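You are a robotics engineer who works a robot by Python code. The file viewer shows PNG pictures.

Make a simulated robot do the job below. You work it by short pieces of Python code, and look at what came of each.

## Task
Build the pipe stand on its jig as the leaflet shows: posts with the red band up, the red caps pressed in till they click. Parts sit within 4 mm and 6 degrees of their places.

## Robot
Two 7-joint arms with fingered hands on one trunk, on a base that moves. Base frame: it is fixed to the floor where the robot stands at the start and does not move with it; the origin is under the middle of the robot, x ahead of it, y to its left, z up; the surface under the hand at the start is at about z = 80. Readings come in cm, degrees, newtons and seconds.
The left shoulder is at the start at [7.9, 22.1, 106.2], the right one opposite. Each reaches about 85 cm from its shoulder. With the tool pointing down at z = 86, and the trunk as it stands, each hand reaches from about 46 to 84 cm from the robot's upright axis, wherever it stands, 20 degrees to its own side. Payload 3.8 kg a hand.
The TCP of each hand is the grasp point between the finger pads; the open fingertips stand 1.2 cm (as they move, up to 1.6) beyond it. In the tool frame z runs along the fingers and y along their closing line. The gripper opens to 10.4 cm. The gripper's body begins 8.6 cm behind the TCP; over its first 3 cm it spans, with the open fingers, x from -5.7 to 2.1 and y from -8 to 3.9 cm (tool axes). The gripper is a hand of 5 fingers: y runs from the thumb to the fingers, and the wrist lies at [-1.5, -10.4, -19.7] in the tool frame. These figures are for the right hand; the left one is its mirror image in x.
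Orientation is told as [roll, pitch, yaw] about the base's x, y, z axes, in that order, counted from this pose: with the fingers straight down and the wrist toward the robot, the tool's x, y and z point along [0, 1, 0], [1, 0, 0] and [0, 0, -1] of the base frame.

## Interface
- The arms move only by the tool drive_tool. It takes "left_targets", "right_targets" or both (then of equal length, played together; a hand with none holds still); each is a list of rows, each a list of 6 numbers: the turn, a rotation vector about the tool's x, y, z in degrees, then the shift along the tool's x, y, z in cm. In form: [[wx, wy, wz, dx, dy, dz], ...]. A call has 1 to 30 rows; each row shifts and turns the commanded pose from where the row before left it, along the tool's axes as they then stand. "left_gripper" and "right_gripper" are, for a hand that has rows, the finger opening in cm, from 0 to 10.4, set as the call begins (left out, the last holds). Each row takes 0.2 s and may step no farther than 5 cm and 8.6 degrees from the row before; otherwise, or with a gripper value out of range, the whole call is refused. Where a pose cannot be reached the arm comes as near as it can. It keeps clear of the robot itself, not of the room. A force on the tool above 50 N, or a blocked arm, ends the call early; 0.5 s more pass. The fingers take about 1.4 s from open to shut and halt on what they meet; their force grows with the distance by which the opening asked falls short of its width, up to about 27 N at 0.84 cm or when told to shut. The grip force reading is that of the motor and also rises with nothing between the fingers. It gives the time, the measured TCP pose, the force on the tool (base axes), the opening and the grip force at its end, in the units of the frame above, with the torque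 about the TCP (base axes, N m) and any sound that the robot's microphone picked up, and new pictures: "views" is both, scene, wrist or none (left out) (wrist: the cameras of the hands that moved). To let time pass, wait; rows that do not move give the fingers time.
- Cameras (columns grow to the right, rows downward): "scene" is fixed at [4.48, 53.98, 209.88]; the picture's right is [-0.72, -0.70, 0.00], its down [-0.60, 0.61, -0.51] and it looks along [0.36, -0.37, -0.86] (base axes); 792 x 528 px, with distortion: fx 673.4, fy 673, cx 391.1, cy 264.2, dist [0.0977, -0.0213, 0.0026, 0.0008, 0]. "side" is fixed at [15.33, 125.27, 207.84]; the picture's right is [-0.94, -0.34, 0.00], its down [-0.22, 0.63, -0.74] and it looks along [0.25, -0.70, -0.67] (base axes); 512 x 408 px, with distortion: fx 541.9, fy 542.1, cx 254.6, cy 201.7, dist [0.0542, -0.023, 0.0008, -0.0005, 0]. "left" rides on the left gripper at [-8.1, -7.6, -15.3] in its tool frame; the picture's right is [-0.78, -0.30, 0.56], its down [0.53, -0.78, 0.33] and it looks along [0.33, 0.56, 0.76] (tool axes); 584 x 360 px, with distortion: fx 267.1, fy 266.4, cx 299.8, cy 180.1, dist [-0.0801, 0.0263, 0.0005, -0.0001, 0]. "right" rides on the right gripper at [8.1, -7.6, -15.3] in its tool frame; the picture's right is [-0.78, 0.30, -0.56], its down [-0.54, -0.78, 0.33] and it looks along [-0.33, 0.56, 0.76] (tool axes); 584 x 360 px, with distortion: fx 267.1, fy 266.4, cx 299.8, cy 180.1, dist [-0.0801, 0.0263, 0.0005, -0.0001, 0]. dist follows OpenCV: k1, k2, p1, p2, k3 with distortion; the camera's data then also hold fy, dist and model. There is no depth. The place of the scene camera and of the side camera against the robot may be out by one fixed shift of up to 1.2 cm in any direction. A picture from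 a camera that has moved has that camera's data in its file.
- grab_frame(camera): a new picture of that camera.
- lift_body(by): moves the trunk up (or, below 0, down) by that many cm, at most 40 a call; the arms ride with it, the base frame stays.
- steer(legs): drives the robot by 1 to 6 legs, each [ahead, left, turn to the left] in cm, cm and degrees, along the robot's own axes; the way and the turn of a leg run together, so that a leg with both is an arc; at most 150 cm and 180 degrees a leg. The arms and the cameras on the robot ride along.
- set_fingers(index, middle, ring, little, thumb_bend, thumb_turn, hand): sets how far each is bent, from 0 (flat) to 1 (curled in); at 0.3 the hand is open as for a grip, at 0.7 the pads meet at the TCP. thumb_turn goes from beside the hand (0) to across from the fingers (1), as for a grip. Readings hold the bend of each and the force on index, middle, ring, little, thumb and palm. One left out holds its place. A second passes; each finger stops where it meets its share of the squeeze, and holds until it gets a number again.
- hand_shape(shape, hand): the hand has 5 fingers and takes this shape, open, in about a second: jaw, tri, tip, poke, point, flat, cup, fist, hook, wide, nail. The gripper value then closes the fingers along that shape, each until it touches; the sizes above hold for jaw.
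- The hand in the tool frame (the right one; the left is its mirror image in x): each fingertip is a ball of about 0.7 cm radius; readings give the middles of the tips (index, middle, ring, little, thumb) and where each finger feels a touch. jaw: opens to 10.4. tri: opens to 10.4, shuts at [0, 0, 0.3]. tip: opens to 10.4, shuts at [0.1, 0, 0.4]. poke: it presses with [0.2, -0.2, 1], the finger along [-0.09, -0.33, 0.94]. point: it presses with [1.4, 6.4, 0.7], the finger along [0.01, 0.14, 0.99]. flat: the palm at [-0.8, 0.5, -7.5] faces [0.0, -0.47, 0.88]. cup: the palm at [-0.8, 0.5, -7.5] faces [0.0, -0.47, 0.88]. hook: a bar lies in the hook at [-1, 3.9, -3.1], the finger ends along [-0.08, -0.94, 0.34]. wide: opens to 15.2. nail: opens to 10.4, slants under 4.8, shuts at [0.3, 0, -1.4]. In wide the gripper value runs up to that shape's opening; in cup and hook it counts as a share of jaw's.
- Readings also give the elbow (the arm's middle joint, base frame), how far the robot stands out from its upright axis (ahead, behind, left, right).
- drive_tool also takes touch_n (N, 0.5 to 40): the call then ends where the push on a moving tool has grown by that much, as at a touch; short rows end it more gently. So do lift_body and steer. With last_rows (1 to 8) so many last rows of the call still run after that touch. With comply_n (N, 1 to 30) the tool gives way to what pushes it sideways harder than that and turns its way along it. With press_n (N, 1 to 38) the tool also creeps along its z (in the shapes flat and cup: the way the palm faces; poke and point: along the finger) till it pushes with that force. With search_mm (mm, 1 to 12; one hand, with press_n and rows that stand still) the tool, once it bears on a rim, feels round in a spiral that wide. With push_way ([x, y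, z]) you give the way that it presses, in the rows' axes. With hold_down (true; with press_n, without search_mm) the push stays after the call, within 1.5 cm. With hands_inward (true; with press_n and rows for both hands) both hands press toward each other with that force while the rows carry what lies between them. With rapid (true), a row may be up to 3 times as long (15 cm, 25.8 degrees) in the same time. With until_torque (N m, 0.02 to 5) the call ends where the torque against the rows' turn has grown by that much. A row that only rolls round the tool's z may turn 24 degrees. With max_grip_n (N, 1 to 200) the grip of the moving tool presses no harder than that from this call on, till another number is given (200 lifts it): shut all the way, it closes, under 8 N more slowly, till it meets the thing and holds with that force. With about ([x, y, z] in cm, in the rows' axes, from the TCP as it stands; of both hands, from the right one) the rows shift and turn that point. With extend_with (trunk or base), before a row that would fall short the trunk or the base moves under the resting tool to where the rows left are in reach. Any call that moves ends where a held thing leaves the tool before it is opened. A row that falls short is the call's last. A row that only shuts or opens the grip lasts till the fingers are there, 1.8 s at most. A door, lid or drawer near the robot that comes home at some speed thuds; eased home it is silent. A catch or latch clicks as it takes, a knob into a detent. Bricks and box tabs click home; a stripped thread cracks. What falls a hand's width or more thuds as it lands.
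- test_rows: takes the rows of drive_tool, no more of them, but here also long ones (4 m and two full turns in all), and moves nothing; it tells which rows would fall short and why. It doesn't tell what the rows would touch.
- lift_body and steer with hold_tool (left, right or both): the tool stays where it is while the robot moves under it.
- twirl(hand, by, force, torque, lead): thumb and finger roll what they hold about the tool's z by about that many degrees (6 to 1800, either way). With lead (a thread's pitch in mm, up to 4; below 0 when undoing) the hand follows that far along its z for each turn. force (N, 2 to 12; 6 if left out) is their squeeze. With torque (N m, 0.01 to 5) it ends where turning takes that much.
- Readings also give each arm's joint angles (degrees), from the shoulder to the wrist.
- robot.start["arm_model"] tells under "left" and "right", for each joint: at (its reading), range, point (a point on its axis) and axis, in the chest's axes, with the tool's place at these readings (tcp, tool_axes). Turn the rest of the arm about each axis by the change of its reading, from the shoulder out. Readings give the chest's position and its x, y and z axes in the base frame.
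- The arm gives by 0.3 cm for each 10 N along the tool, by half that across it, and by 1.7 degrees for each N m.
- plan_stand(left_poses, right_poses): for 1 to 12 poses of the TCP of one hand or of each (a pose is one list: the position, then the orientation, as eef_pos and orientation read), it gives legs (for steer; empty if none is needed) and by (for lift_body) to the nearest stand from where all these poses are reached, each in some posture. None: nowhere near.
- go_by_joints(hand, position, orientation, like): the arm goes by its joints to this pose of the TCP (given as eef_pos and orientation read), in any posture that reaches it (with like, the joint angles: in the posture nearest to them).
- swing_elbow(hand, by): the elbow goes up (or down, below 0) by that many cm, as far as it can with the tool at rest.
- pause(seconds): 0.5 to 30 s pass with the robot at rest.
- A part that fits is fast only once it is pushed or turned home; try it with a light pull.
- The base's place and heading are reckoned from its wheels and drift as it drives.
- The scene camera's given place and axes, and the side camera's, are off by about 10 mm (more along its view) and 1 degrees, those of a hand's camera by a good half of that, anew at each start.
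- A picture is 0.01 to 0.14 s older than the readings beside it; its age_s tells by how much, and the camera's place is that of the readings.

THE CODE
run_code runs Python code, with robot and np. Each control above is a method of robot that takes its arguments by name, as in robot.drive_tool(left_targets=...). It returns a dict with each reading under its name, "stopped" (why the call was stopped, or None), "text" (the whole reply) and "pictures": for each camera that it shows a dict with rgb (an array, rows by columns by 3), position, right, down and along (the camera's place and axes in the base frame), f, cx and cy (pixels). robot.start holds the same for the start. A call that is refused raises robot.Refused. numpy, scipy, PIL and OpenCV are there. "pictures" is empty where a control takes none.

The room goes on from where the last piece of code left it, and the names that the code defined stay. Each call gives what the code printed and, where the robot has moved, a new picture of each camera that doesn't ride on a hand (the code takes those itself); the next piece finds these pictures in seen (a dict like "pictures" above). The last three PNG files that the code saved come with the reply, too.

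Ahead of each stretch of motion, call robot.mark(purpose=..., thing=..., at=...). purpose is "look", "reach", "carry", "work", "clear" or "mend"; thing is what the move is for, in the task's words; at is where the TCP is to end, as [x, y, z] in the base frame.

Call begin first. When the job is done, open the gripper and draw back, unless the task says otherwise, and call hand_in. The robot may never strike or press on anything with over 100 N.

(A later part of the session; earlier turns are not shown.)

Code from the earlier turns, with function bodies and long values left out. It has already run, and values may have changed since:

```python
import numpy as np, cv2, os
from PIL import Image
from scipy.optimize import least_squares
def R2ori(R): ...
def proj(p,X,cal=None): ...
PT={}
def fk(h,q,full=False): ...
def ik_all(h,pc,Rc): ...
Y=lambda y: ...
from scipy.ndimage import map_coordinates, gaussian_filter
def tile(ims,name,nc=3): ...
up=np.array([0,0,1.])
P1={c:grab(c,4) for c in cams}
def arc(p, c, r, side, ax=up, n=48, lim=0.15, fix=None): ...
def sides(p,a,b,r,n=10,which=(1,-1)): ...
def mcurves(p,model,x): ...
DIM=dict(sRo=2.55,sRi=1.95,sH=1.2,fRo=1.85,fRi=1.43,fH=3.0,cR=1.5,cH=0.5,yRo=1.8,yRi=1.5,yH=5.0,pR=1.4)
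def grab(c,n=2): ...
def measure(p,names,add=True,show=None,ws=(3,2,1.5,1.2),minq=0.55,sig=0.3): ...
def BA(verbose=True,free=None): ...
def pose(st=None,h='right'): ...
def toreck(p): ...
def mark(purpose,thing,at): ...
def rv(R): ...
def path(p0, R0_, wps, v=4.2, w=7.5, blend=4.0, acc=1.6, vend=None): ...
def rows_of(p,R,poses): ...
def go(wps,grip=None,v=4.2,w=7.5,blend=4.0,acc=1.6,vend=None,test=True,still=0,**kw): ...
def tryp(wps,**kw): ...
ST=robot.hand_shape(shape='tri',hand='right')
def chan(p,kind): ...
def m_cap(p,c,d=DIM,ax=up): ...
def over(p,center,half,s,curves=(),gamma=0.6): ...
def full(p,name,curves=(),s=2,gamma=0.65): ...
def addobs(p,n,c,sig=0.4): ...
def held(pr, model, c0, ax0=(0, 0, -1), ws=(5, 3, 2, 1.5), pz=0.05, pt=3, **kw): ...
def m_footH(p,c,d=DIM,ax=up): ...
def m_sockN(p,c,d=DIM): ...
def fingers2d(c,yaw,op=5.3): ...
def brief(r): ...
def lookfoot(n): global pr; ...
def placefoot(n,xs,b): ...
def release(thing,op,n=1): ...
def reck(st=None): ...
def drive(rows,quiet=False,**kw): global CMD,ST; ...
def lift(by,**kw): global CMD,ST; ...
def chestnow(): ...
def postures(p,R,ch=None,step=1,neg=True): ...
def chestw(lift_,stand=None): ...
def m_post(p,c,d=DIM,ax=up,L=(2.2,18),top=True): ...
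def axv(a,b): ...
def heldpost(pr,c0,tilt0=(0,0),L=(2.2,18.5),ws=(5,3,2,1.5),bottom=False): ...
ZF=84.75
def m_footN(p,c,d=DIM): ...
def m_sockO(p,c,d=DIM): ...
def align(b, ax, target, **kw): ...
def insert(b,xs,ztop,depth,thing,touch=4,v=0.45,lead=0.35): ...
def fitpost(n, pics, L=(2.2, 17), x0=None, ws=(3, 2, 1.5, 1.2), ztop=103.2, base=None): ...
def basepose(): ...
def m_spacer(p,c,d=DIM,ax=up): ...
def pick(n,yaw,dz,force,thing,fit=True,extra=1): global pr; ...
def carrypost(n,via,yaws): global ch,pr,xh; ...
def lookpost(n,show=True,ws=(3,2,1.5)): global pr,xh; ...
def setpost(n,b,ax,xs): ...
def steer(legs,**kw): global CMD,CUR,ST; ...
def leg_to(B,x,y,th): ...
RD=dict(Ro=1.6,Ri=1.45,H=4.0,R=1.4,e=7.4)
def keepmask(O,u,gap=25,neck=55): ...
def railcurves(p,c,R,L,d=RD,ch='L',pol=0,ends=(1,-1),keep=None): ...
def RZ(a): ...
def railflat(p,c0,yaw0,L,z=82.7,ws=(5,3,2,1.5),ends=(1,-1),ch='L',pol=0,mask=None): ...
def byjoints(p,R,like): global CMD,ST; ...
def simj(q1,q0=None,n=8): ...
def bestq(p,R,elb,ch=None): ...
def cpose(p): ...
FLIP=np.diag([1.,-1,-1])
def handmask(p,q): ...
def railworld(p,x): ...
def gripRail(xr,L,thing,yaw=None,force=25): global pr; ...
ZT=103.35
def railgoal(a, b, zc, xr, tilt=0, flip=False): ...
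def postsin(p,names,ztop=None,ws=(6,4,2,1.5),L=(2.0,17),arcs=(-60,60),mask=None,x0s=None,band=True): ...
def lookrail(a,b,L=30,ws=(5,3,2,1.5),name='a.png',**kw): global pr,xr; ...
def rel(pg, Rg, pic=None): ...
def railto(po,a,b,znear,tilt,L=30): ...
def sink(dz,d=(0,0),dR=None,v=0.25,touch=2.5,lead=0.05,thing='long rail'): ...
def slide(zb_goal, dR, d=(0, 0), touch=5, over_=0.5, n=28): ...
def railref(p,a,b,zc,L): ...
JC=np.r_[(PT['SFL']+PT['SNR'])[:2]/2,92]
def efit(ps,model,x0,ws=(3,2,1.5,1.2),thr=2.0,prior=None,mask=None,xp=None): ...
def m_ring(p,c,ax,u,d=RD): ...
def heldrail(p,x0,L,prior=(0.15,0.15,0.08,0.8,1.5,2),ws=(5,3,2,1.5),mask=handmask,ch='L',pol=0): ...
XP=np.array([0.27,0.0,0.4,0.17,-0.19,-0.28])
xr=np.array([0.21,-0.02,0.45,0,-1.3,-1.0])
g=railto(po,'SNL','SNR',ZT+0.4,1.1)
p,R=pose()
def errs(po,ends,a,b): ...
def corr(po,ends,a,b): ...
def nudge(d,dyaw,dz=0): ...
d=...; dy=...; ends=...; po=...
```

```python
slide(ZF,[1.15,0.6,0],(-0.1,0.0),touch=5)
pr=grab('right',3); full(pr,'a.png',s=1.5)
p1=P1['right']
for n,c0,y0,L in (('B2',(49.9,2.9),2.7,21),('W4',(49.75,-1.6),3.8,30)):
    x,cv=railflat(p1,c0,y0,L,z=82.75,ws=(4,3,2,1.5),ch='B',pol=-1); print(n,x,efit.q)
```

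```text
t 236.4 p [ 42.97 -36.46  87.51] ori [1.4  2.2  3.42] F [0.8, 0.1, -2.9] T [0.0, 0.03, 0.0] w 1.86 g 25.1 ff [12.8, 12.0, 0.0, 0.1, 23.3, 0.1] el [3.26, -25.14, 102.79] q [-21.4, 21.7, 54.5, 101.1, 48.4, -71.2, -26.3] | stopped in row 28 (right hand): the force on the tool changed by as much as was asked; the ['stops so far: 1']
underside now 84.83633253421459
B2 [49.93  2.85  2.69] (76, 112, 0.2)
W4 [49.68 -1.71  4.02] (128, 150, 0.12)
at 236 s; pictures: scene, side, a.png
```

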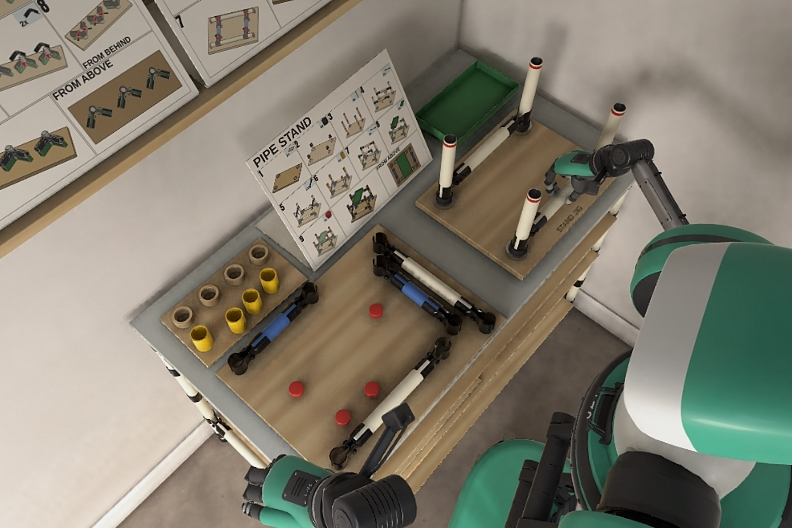

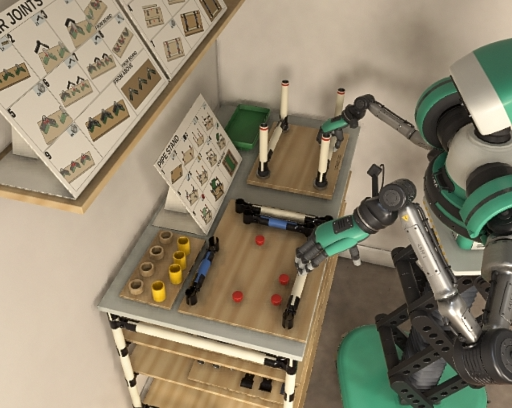

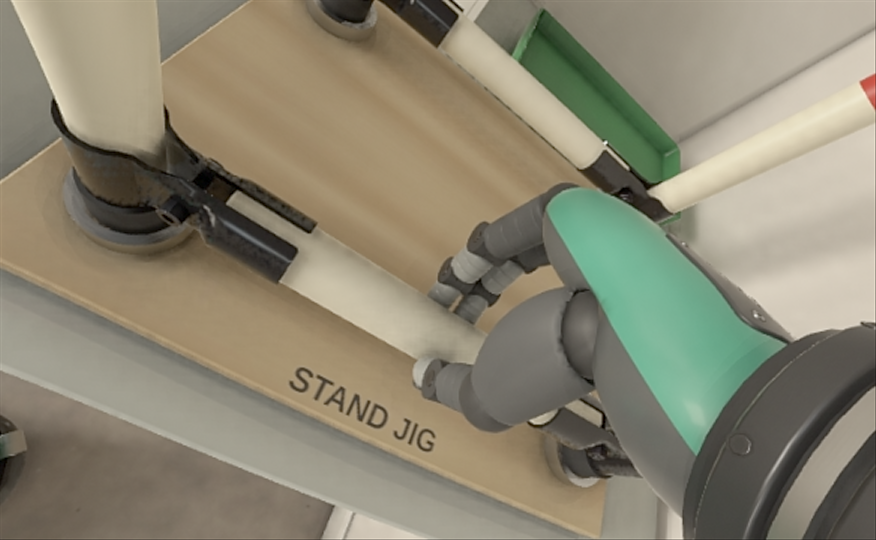

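```python
def segd(a,b,c,d,n=25):
    A=np.linspace(a,b,n); B=np.linspace(c,d,n); return np.linalg.norm(A[:,None]-B[None],axis=2).min()
def armclear(q=None,ch=None):
    Rc,tc=ch or chestnow(); p,R,pts,_=fk('right',ST['right_joint angles'] if q is None else q,True); P=pts@Rc.T+tc; out=[]
    for n in ('SFL','SFR','SNL','SNR'):
        a,b=np.r_[PT[n][:2],84],np.r_[PT[n][:2],103.8]
        out.append(min(segd(P[3],P[3],a,b)-7.5,segd(P[4],P[5],a,b)-3.3,segd(P[5],P[5],a,b)-5.5)-1.5)
    return np.array(out)
def clearlist(p,R,ch=None,step=2):
    Rc,tc=ch or chestnow(); r=ik_all('right',Rc.T@(np.array(p)-tc),Rc.T@R)
    if r is None: print('out of reach'); return
    Q,el,mg,d=r; ew=el@Rc.T+tc; print(' d %.1f'%d)
    for i in np.where((mg>0)&(Q[:,5]<0)&(Q[:,1]<100)&(Q[:,0]<120))[0][::step]: print('   ',np.round(Q[i]).astype(int),np.round(ew[i]).astype(int),'clear %.1f'%armclear(Q[i],ch).min())
print(armclear())
clearlist([49.9,3.1,83.1],Y(92.7),step=3); clearlist([52.5,-20.6,91.2],Y(93.6),step=3)
```

```text
[28.49 26.58 13.15  9.58]
 d 51.3
    [  90   51 -134   80  155  -31  -92] [ 34 -23 125] clear 6.5
    [  72   57 -105   80  128  -38  -77] [ 31 -25 121] clear 3.9
    [ 49  57 -73  80 108 -47 -69] [ 29 -26 116] clear 1.5
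    [ 32  51 -45  80  92 -58 -67] [ 26 -26 111] clear 0.4
    [ 22  41 -25  80  78 -69 -67] [ 23 -23 107] clear 1.6
    [ 17  29  -9  80  65 -80 -71] [ 21 -19 104] clear 4.0
    [ 17  17   5  80  51 -89 -77] [ 20 -14 102] clear 6.4
    [ 19   5  17  80  37 -96 -85] [ 19  -9 101] clear 8.7
    [  24   -6   31   80   21 -102  -94] [ 19  -4 102] clear 9.9
    [  32  -16   45   80    4 -104 -105] [ 20   1 104] clear 9.9
    [  81  -23  119   80  -59  -84 -143] [ 29   8 121] clear 9.8
    [  92  -15  135   80  -72  -74 -147] [ 32   6 126] clear 9.8
 d 54.5
    [ 108   27  144   69 -115  -76 -151] [ 36 -15 132] clear 8.6
    [  85   78 -112   69  141  -65 -103] [ 25 -33 126] clear 8.6
    [ 36  76 -50  69 123 -72 -96] [ 24 -33 121] clear 8.6
    [ 17  67 -17  69 107 -81 -92] [ 22 -33 117] clear 8.6
    [ 14  57   0  69  92 -90 -90] [ 22 -30 113] clear 7.8
    [  16   46   13   69   76 -100  -91] [ 22 -27 109] clear 5.7
    [  20   36   25   69   60 -108  -95] [ 23 -23 107] clear 3.3
    [  67    6   90   69  -46 -115 -145] [ 34  -6 116] clear 5.2
    [  78    7  103   69  -63 -107 -151] [ 35  -6 120] clear 7.4
    [  88   11  116   69  -79  -98 -154] [ 36  -7 125] clear 8.5
    [  97   16  129   69  -94  -88 -155] [ 37 -10 129] clear 8.5
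    [ 105   24  140   69 -110  -79 -153] [ 36 -13 132] clear 8.6
at 236 s; pictures: none, as the robot has not moved
```

```python
p,R=pose()
B2=np.array([49.93,2.85,2.69])
wps=[(np.r_[p[:2],109],None),(np.array([49,-12,109.5]),Y(50)),(np.array([B2[0],B2[1]+0.25,101]),Y(92.7)),(np.array([B2[0],B2[1]+0.25,91]),None)]
t=tryp(wps,v=4.5,blend=3.5,acc=1.2); assert 'every row' in t
release('long rail',4.6,2)
mark('reach','blue rail',[B2[0],B2[1],83.1])
go([wps[0]]+wps[1:],v=4.5,blend=3.5,acc=1.2)
print('clear',armclear())
pr=grab('right',3); ps=grab('scene',3)
x,cv=railflat(pr,B2[:2],B2[2],21,z=82.75,ws=(6,4,2,1.5),mask=handmask,ch='blue',pol=-1); print(x,efit.q)
x4,cv4=railflat(pr,(49.68,-1.71),4.0,30,z=82.75,ws=(6,4,2,1.5),mask=handmask); print(x4,efit.q)
full(pr,'a.png',cv+cv4,s=2)
Image.fromarray(over(ps,JC,(115,110),4,railref(ps,'SFL','SFR',ZF+2.05,30)+railref(ps,'SNL','SNR',ZF+2.05,30))).save('b.png')
```

```text
22 every row is in reach
t 242.9 p [49.89  3.06 90.83] ori [ 0.1   0.1  92.82] F [0.3, -0.7, 0.5] T [0.01, -0.02, -0.01] w 4.7 g 0.1 ff [0.0, 0.0, 0.1, 0.1, 0.0, 0.0] el [23.08, -23.77, 107.6] q [21.7, 41.8, -16.8, 90.2, 76.8, -79.1, -59.8] |  ['stops so far: 1']
   meas-cmd [-0.31 -0.08 -0.16 -0.09 -0.1   0.12]
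clear [11.12 38.05  2.7  25.42]
[49.92  2.91  2.73] (50, 122, 0.22)
[49.71 -1.68  3.93] (113, 148, 0.11)
at 243 s; pictures: scene, side, a.png, b.png
```

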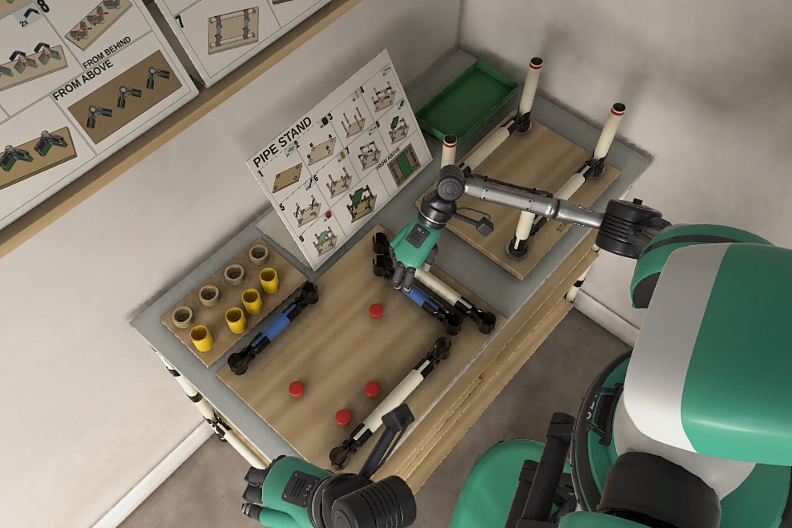

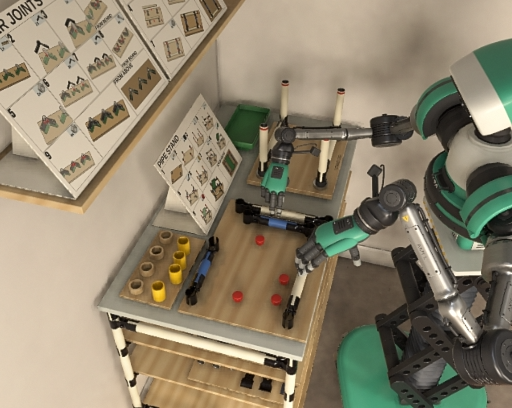

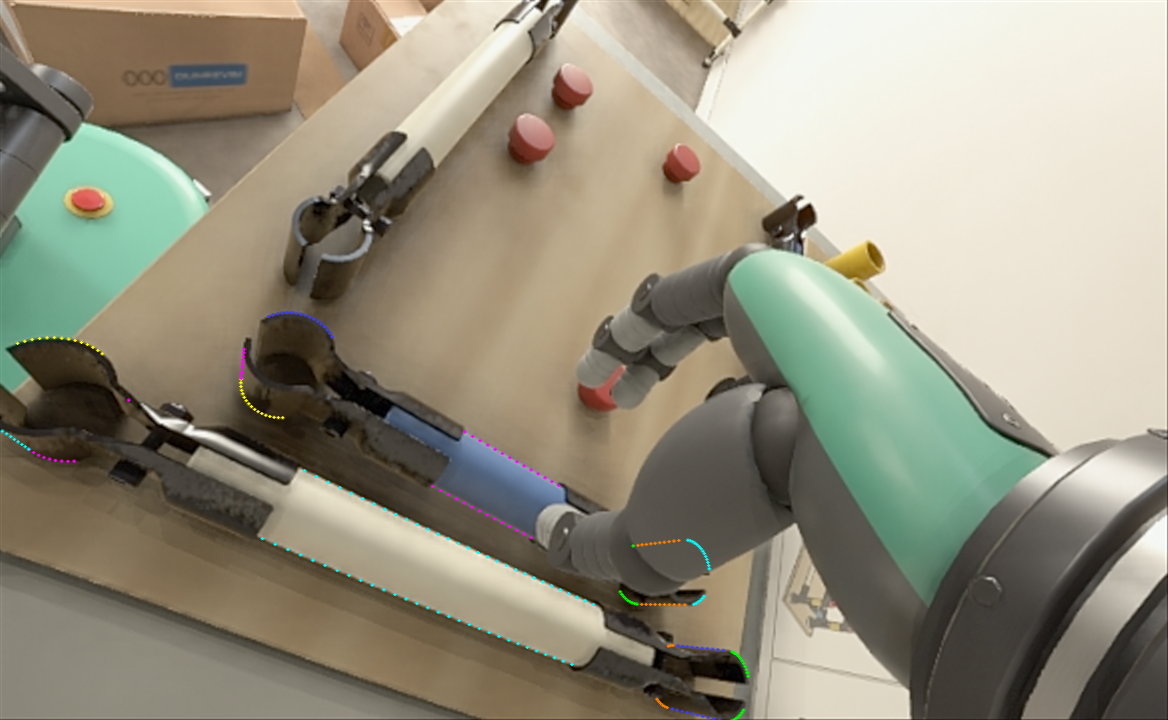

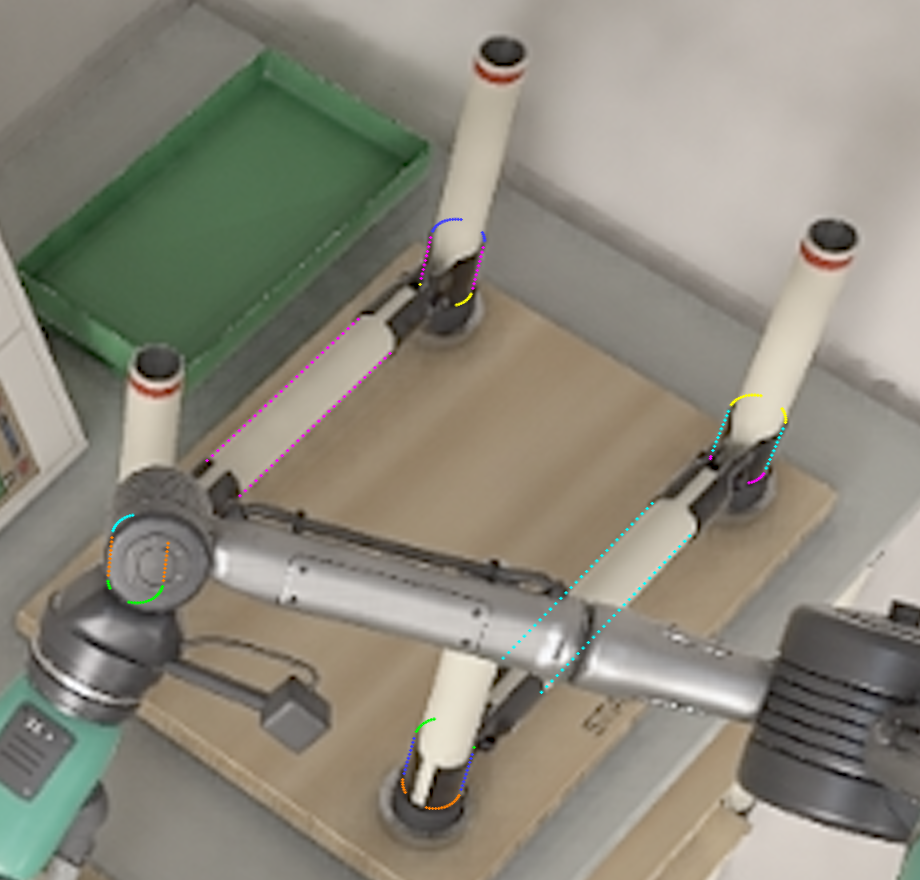

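```python
yaw=x[2]+90; tgt=np.array([x[0],x[1],82.75+0.38])+Y(yaw)[:,1]*0.3
go([(tgt+[0,0,3.3],Y(yaw))],grip=3.5,v=1.8,acc=1.0,vend=0.6); print(ST['right_fingertips'],armclear())
pr=grab('right',3)
x,cv=railflat(pr,x[:2],x[2],21,z=82.75,ws=(4,3,2,1.5),mask=handmask,ch='blue',pol=-1); print(x,efit.q)
t,Rc=cpose(pr); th=np.array(ST['right_fingertips'][4]); n_=Y(yaw)[:,1]
tgt=np.array([x[0],x[1],82.75+0.38])+n_*(-2.28-th[1]); print('shift',tgt-t)
p,R=pose(); go([(p+np.r_[(tgt-t)[:2],-0.6],None),(p+tgt-t,None)],v=0.5,acc=0.4,blend=0.3,touch_n=4); print(armclear())
pr=grab('right',2); full(pr,'a.png',s=2)
```

```text
t 244.2 p [49.88  3.41 86.55] ori [ 0.1   0.1  92.82] F [-0.7, 0.8, -0.2] T [0.01, 0.0, 0.02] w 3.58 g 0.0 ff [0.0, 0.0, 0.0, 0.0, 0.1, 0.1] el [22.84, -22.96, 106.68] q [20.4, 39.4, -18.4, 85.2, 75.3, -75.3, -64.2] |  ['stops so far: 1']
   meas-cmd [-0.32  0.12 -0.04 -0.2  -0.01  0.22]
[[0.95, 2.52, 0.41], [-0.88, 2.39, 0.43], [-2.5, -0.67, -5.42], [-3.61, -0.79, -6.2], [0.01, -2.54, 0.34]] [10.12 37.75  2.15 26.35]
[49.82  2.76  2.75] (59, 122, 0.24)
shift [-0.05 -0.17 -3.44]
t 246.1 p [49.91  3.14 83.06] ori [ 0.1   0.1  92.82] F [-0.3, 1.4, 1.9] T [-0.05, -0.01, -0.04] w 3.54 g 0.1 ff [0.0, 0.0, 0.0, 0.0, 2.1, 0.1] el [22.6, -22.24, 105.95] q [20.2, 37.3, -19.6, 79.7, 74.6, -72.5, -68.8] |  ['stops so far: 1']
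   meas-cmd [-0.24  0.   -0.09 -0.2  -0.01  0.22]
[ 9.7  37.47  2.3  27.17]
at 246 s; pictures: scene, side, a.png
```

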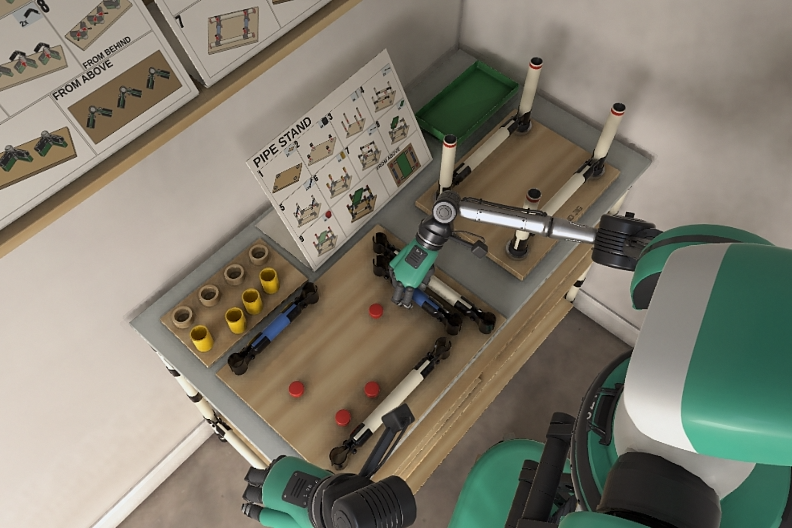

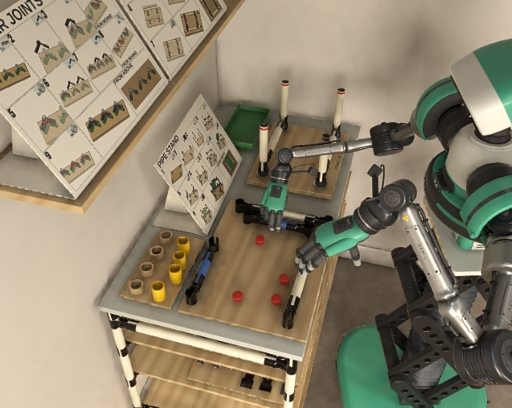

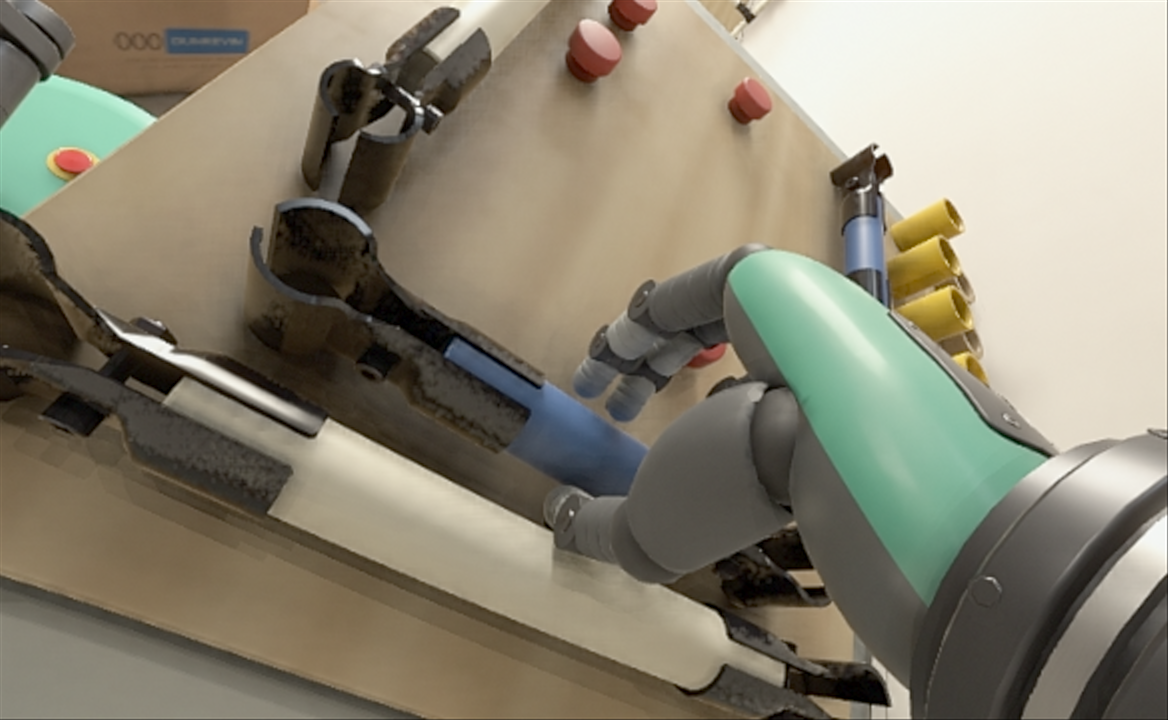

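```python
drive([[0]*6],right_gripper=0,max_grip_n=25); print(ST['right_fingertips'])
pr=grab('right',3); t,R=cpose(pr)
x0=np.r_[R.T@(np.array([x[0],x[1],82.75])-t),rv(R.T@RZ(yaw+90)@FLIP)]; x0[1]=0
XP=None
xr,cv=heldrail(pr,x0,21,prior=(0.3,0.3,0.03,0.3,0.1,2),ch='blue',pol=-1,ws=(6,4,2,1.5)); print('rail in tool',x0,xr,efit.q); XP=xr.copy()
full(pr,'b.png',cv,s=1.6)
def lookrail(a,b,L=30,ws=(5,3,2,1.5),name='a.png',**kw):
    global pr,xr
    pr=grab('right',3); xr,cv=heldrail(pr,xr,L,ws=ws,**(dict(ch='blue',pol=-1) if L==21 else {})); c,Rr=railworld(pr,xr); print('rail in tool',xr,efit.q)
    ends=[c+s*L/2*Rr[:,0]-RD['H']/2*Rr[:,2] for s in (1,-1)]
    po,cv2_=postsin(pr,(a,b),**kw)
    for n,e in zip((a,b),ends): print(' ring over',n,e,'shift needed',po[n][:2]-e[:2])
    print(' ring axis tilt',np.degrees(Rr[:2,2]),'post gap',np.linalg.norm(po[a][:2]-po[b][:2]))
    tile([over(pr,e+1.0*up,(52,58),5.5,cv+cv2_,gamma=0.5) for e in ends],name)
    return po,ends
def postsin(p,names,ztop=None,ws=(6,4,2,1.5),L=None,arcs=(-60,60),mask=None,x0s=None,band=True):
    out={};cv=[]; zt=ZT if ztop is None else ztop; L=L or (2.0,zt-ZLOW-1.5)
    for n in names:
        S=PT[n]
        def mod(q,x):
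            c=np.array([x[0],x[1],zt]); ax=axv(x[2],x[3])
            m=[(sides(q,c-L[0]*ax,c-L[1]*ax,1.4,20),'L',0)] if L[1]>L[0]+1 else []
            if band: m+=[(arc(q,c-DIM['pb0']*ax,1.4,arcs,ax,36),'red',1),(arc(q,c-DIM['pb1']*ax,1.4,arcs,ax,36),'red',-1)]
            return m
        x=efit(p,mod,[S[0],S[1],0,0] if x0s is None else x0s[n],ws=ws,mask=mask or handmask,prior=[3,3,0.7,0.7]); out[n]=x; cv+=mcurves(p,mod,x)
        print(' post',n,x[:2],'off',x[:2]-S[:2],'tilt',x[2:],efit.q)
    return out,cv
ZLOW=ZF+4.1
p,R=pose(); ph,Rh=railgoal(PT['SNL'],PT['SFL'],ZT+1.8+2.05,xr,0.5); print(ph,R2ori(Rh))
wps=[(p+[0,0,12],None),(np.array([50.5,-6,110]),None),(ph+[0,2,3],Rh),(ph,None)]
t=tryp(wps,v=3.6,blend=4,acc=1.0,vend=0.7); assert 'every row' in t
mid=(PT['SNL']+PT['SFL'])/2; mark('carry','blue rail',[mid[0],mid[1],91.2])
go(wps,v=3.6,blend=4,acc=1.0,vend=0.7,still=1); print(armclear())
po,ends=lookrail('SNL','SFL',21,ws=(9,6,4,2,1.5))
```

```text
t 247.4 p [50.04  3.03 82.97] ori [ 0.1   0.1  92.82] F [-0.1, -0.7, 0.2] T [0.06, 0.02, -0.02] w 2.47 g 25.0 ff [6.9, 7.1, 0.0, 0.0, 13.8, 0.1] el [22.6, -22.24, 105.95] q [20.1, 37.3, -19.6, 79.7, 74.6, -72.5, -68.9] |  ['stops so far: 1']
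   meas-cmd [-0.12 -0.12 -0.18 -0.2  -0.01  0.22]
[[0.86, 1.66, 0.32], [-0.84, 1.55, 0.3], [-2.5, -0.66, -5.71], [-3.66, -0.86, -6.33], [0.04, -2.12, 0.31]]
rail in tool [ 0.21  0.    0.18  0.12 -0.13 -0.  ] [ 0.15 -0.21  0.18  0.19 -0.13  0.05] (41, 122, 0.17)
[ 52.67 -20.37 107.38] [-0.37 -0.19 93.68]
17 every row is in reach
t 251.5 p [ 52.52 -20.36 107.39] ori [-0.6  -0.6  93.72] F [-0.6, 0.3, -3.4] T [0.0, 0.0, 0.0] w 1.86 g 24.6 ff [12.7, 10.7, 0.0, 0.0, 23.2, 0.1] el [21.91, -33.2, 118.75] q [19.4, 69.0, 3.5, 79.1, 103.0, -99.2, -75.9] |  ['stops so far: 1']
   meas-cmd [-0.18 -0.02 -0.09  0.23 -0.22  0.26]
[20.14 24.85 17.64 21.28]
rail in tool [ 0.19 -0.21  0.2   0.65 -0.6   1.76] (47, 122, 0.18)
 post SNL [ 41.91 -21.27] off [-0.16 -0.02] tilt [-0.08  0.11] (64, 76, 0.14)
 post SFL [ 62.99 -19.94] off [-0.02 -0.02] tilt [ 0.04 -0.08] (19, 76, 0.1)
 ring over SNL [ 41.87 -20.97 104.84] shift needed [ 0.04 -0.3 ]
 ring over SFL [ 62.85 -20.3  105.3 ] shift needed [0.14 0.36]
 ring axis tilt [-1.25 -0.  ] post gap 21.126909895506675
at 251 s; pictures: scene, side, b.png, a.png
```

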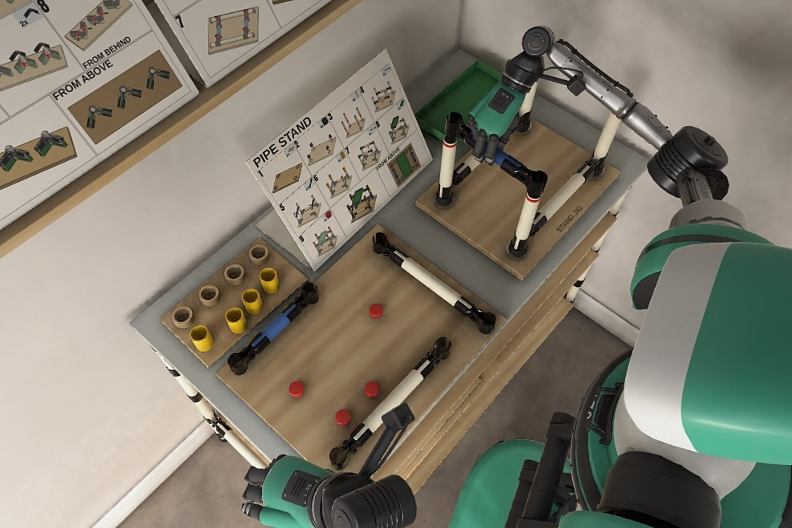

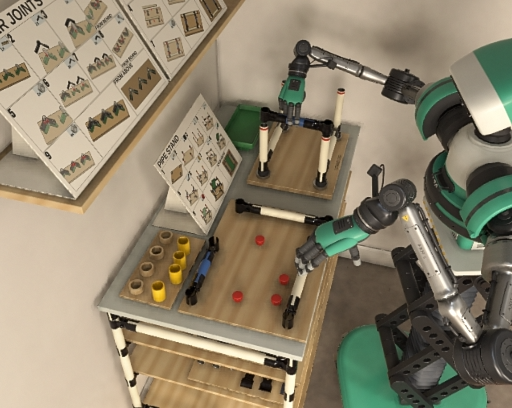

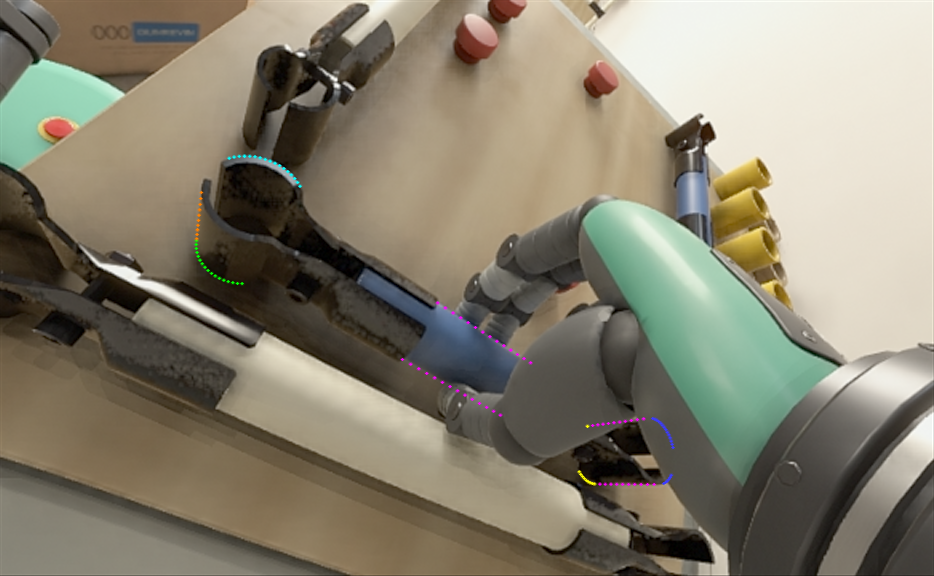

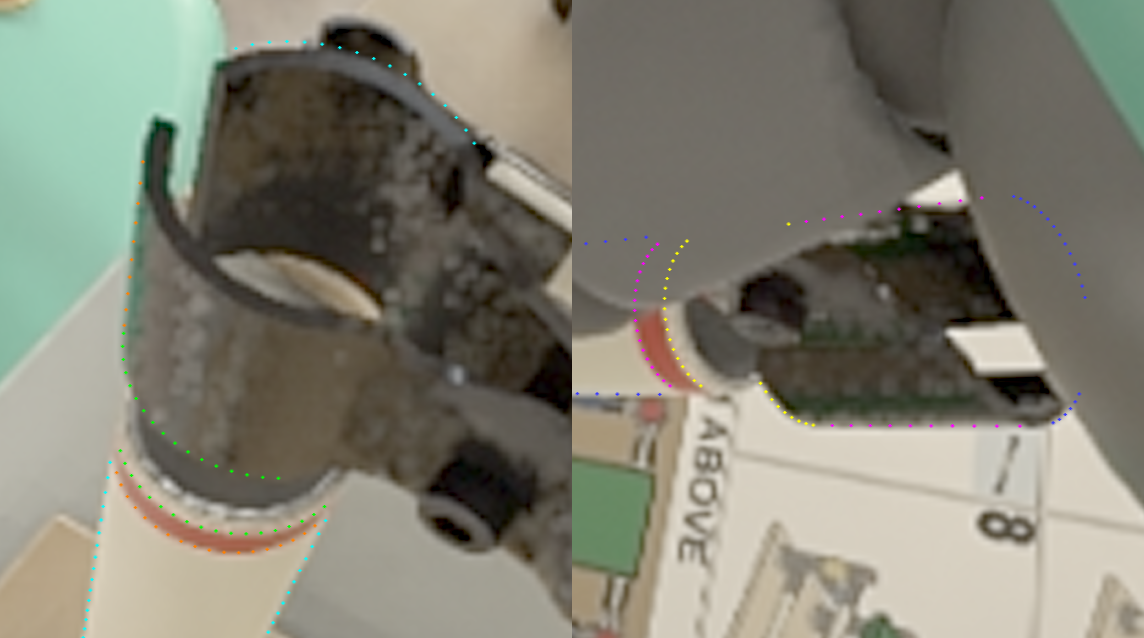

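```python
g=railto(po,'SNL','SFL',ZT+0.45,1.3,21); p,R=pose(); print(g[0]-p,rv(g[1]@R.T))
go([g],v=0.25,acc=0.12,w=0.45,still=1)
po,ends=lookrail('SNL','SFL',21)
ps=grab('scene',3); pd=grab('side',3)
tile([over(q,np.r_[PT[n][:2],104],h,s_,gamma=0.55) for q,h,s_ in ((ps,(17,20),10),(pd,(12,14),14.2)) for n in ('SNL','SFL')],'b.png',4)
```

```text
[ 0.08  0.03 -1.03] [ 0.04 -0.05  1.76]
t 253.0 p [ 52.61 -20.29 106.22] ori [-0.6  -0.7  95.52] F [0.3, 0.2, -3.8] T [0.03, -0.03, -0.02] w 1.86 g 24.6 ff [12.1, 11.8, 0.0, 0.0, 23.6, 0.1] el [22.31, -32.99, 118.39] q [20.9, 67.9, 1.5, 77.5, 102.2, -99.9, -78.6] |  ['stops so far: 1']
   meas-cmd [-0.17  0.03 -0.22  0.29 -0.16  0.31]
rail in tool [ 0.1  -0.24  0.2   0.48 -0.48  0.39] (49, 122, 0.21)
 post SNL [ 41.92 -21.39] off [-0.15 -0.14] tilt [ 0.34 -0.57] (50, 76, 0.11)
 post SFL [ 62.91 -20.01] off [-0.11 -0.08] tilt [-0.07  0.01] (31, 76, 0.11)
 ring over SNL [ 42.11 -21.57 103.76] shift needed [-0.2   0.17]
 ring over SFL [ 63.03 -19.71 104.11] shift needed [-0.12 -0.29]
 ring axis tilt [-0.92 -0.34] post gap 21.03784336172196
at 253 s; pictures: scene, side, a.png, b.png
```

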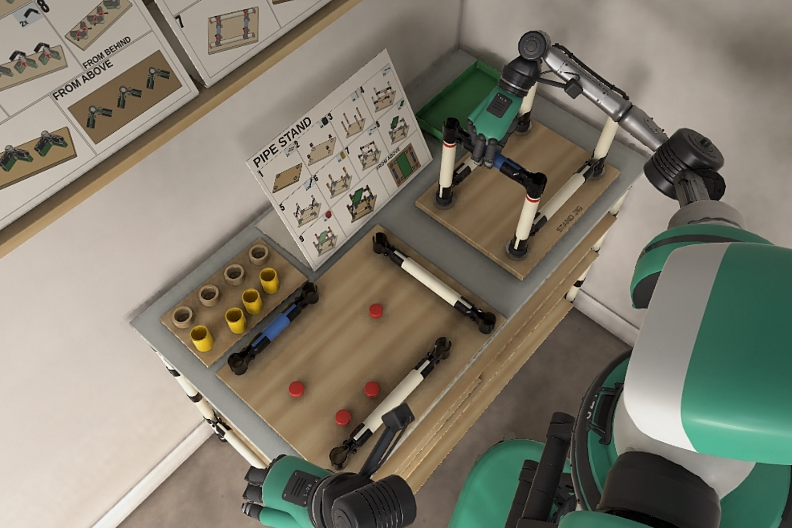

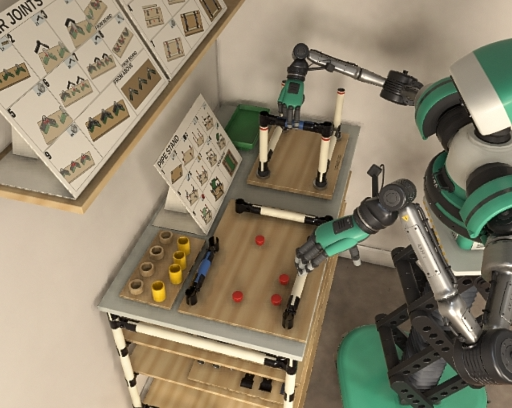

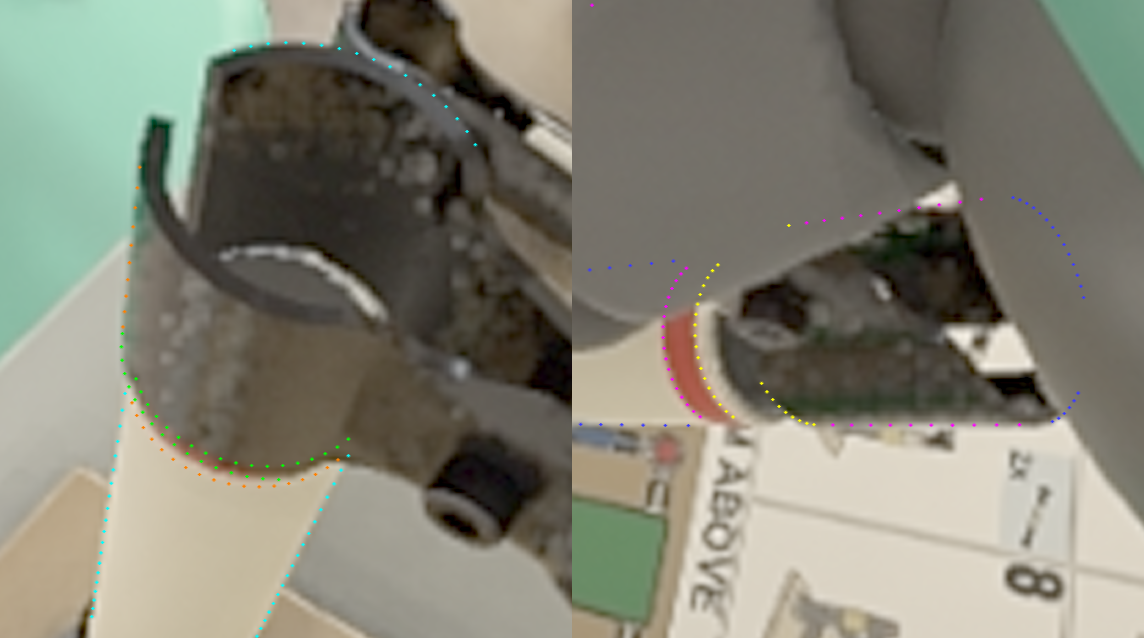

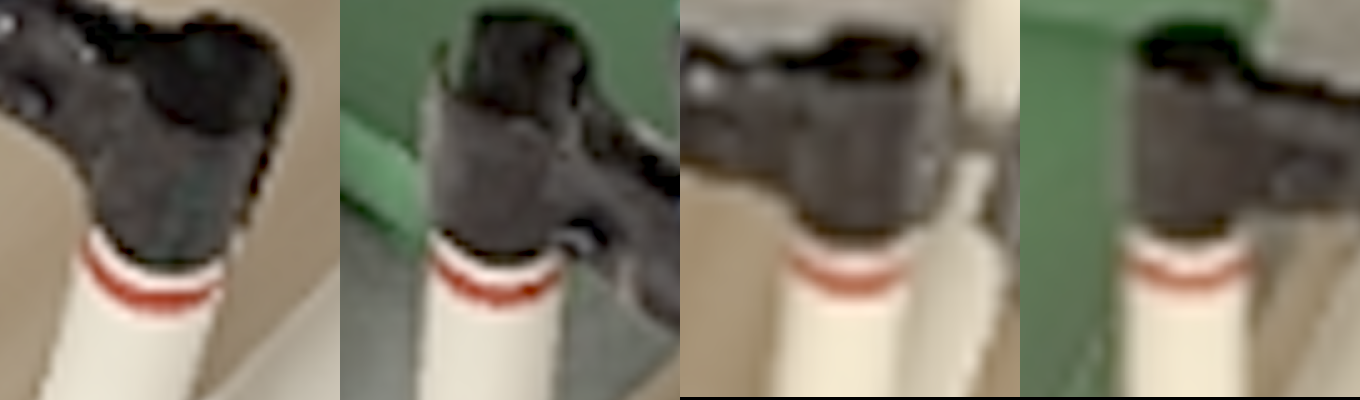

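```python
nudge(np.array([-0.16,-0.03]),-1.35)
po,ends=lookrail('SNL','SFL',21,name='b.png')
if max(np.linalg.norm(e) for e in errs(po,ends,'SNL','SFL'))<0.22:
    d,dy=corr(po,ends,'SNL','SFL'); sink(1.9,d,[0,0,dy])
    po,ends=lookrail('SNL','SFL',21,band=False)
```

```text
t 254.5 p [ 52.46 -20.39 106.3 ] ori [-0.5  -0.7  93.92] F [0.0, 0.6, -3.2] T [0.0, -0.02, 0.02] w 1.86 g 25.0 ff [12.0, 11.7, 0.0, 0.0, 23.6, 0.0] el [21.85, -33.69, 118.65] q [18.3, 68.5, 3.7, 78.7, 102.7, -98.8, -77.2] |  ['stops so far: 1']
   meas-cmd [-0.16 -0.04 -0.15  0.28 -0.06  0.06]
rail in tool [ 0.15 -0.21  0.24  0.42 -0.81  0.67] (54, 120, 0.11)
 post SNL [ 41.92 -21.13] off [-0.15  0.12] tilt [-0.18  0.11] (68, 76, 0.1)
 post SFL [ 63.1 -19.8] off [0.08 0.12] tilt [-0.06 -0.07] (28, 76, 0.11)
 ring over SNL [ 41.88 -21.2  103.86] shift needed [0.03 0.07]
 ring over SFL [ 62.84 -19.95 104.35] shift needed [0.26 0.15]
 ring axis tilt [-1.32 -0.44] post gap 21.22330630946266
at 255 s; pictures: scene, side, b.png
```

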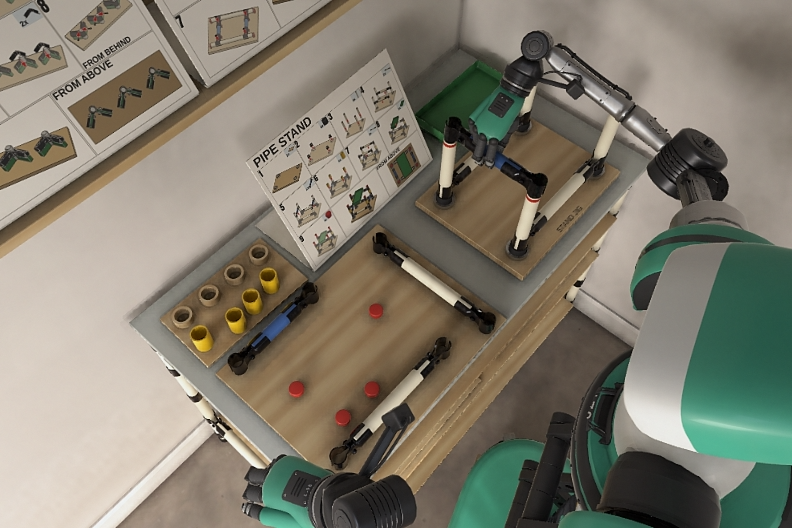

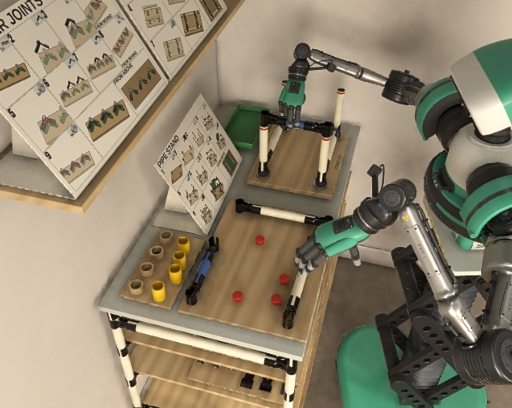

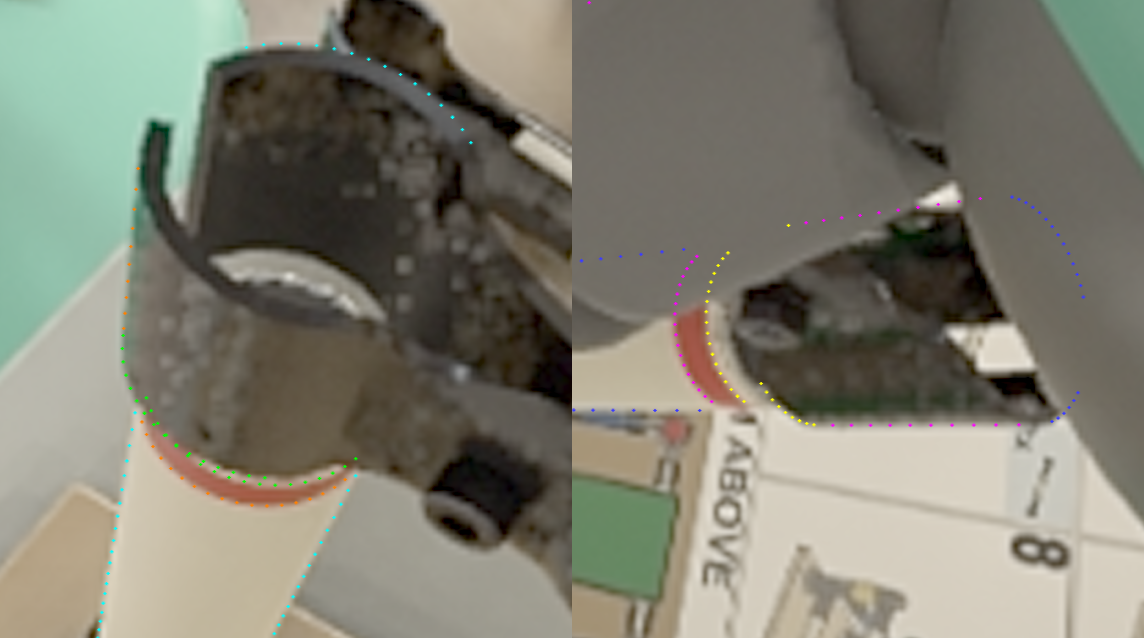

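```python
import inspect
print(pose())
```

```text
(array([ 52.46, -20.39, 106.3 ]), array([[-1.  , -0.07,  0.01],
       [-0.07,  1.  ,  0.01],
       [-0.01,  0.01, -1.  ]]))
at 255 s; pictures: none, as the robot has not moved
```

```python
mark('carry','blue rail',np.array([52.55,-20.3,91.2]))
sink(1.9,(0.08,0.10),[0,0,0.2])
po,ends=lookrail('SNL','SFL',21,band=False)
```

```text
t 257.3 p [ 52.54 -20.31 104.54] ori [-0.5  -0.7  93.92] F [0.4, -0.6, -3.1] T [0.04, -0.03, 0.0] w 1.83 g 25.1 ff [11.4, 11.8, 0.0, 0.1, 23.2, 0.0] el [21.76, -32.98, 117.85] q [16.7, 67.3, 3.5, 78.3, 101.7, -97.3, -78.6] |  ['stops so far: 1']
   meas-cmd [-0.16 -0.06 -0.    0.28 -0.06 -0.14]
sank 1.759999999999991
rail in tool [ 0.04 -0.19  0.23  0.68 -0.33 -0.09] (52, 122, 0.12)
 post SNL [ 41.99 -21.33] off [-0.07 -0.08] tilt [ 0.03 -0.03] (33, 40, 0.07)
 post SFL [ 62.99 -19.88] off [-0.02  0.05] tilt [-0.17  0.38] (15, 40, 0.05)
 ring over SNL [ 42.04 -21.32 101.89] shift needed [-0.05 -0.  ]
 ring over SFL [ 62.98 -19.78 102.19] shift needed [ 0.01 -0.09]
 ring axis tilt [-0.82 -0.06] post gap 21.051379453870705
at 257 s; pictures: scene, side, a.png
```

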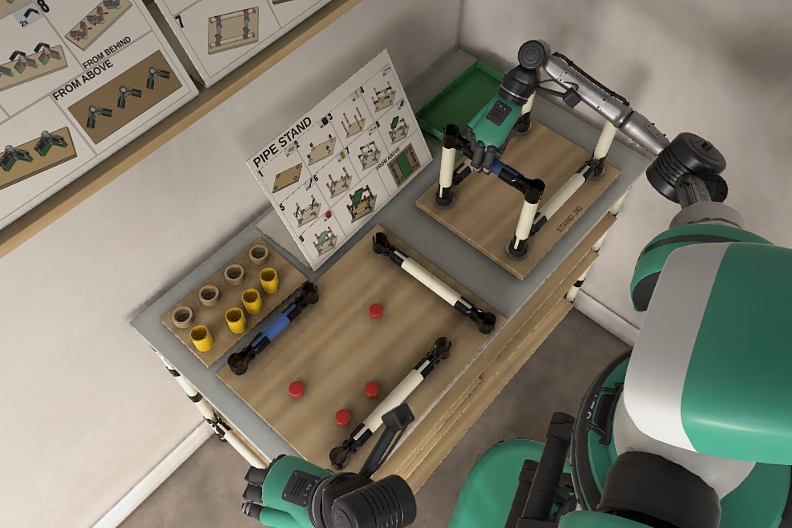

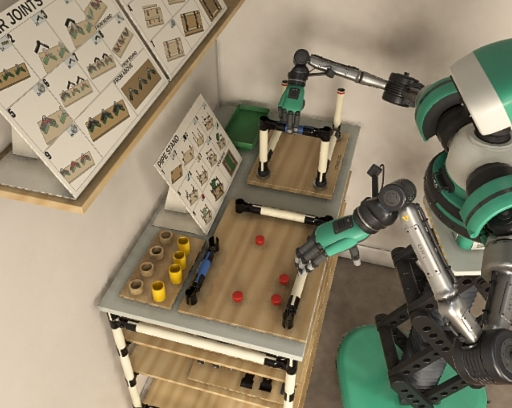

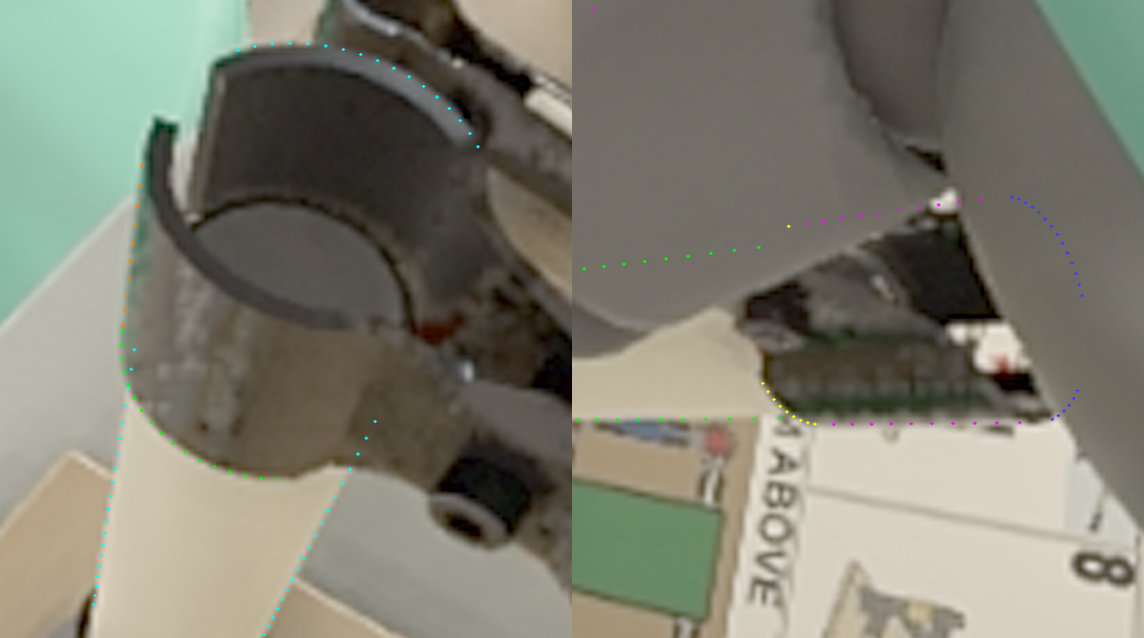

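```python
slide(ZF+4.1,[-0.06,0.8,0],(-0.02,-0.04))
pr=grab('right',1); Image.fromarray(pr['rgb']).resize((1168,720)).save('a.png')
print(armclear())
```

```text
t 263.7 p [ 52.68 -20.36  91.11] ori [ 0.2  -0.7  93.92] F [-0.3, 1.0, -2.6] T [0.05, -0.06, -0.09] w 1.86 g 24.9 ff [12.7, 11.2, 0.1, 0.0, 23.3, 0.0] el [21.65, -30.85, 113.06] q [14.5, 57.8, -2.4, 67.8, 94.3, -89.2, -91.0] | stopped in row 28 (right hand): the force on the tool changed by as much as was asked; the ['stops so far: 1']
underside now 88.60600952610004
Traceback (most recent call last):
  File "code99", line 2, in <module>
    pr=grab('right',1); Image.fromarray(pr['rgb']).resize((1168,720)).save('a.png')
                        ~~~~~~~~~~~~~~~^^^^^^^^^^^
TypeError: Cannot handle this data type: (1, 1, 3), <f4
at 264 s; pictures: scene, side
```

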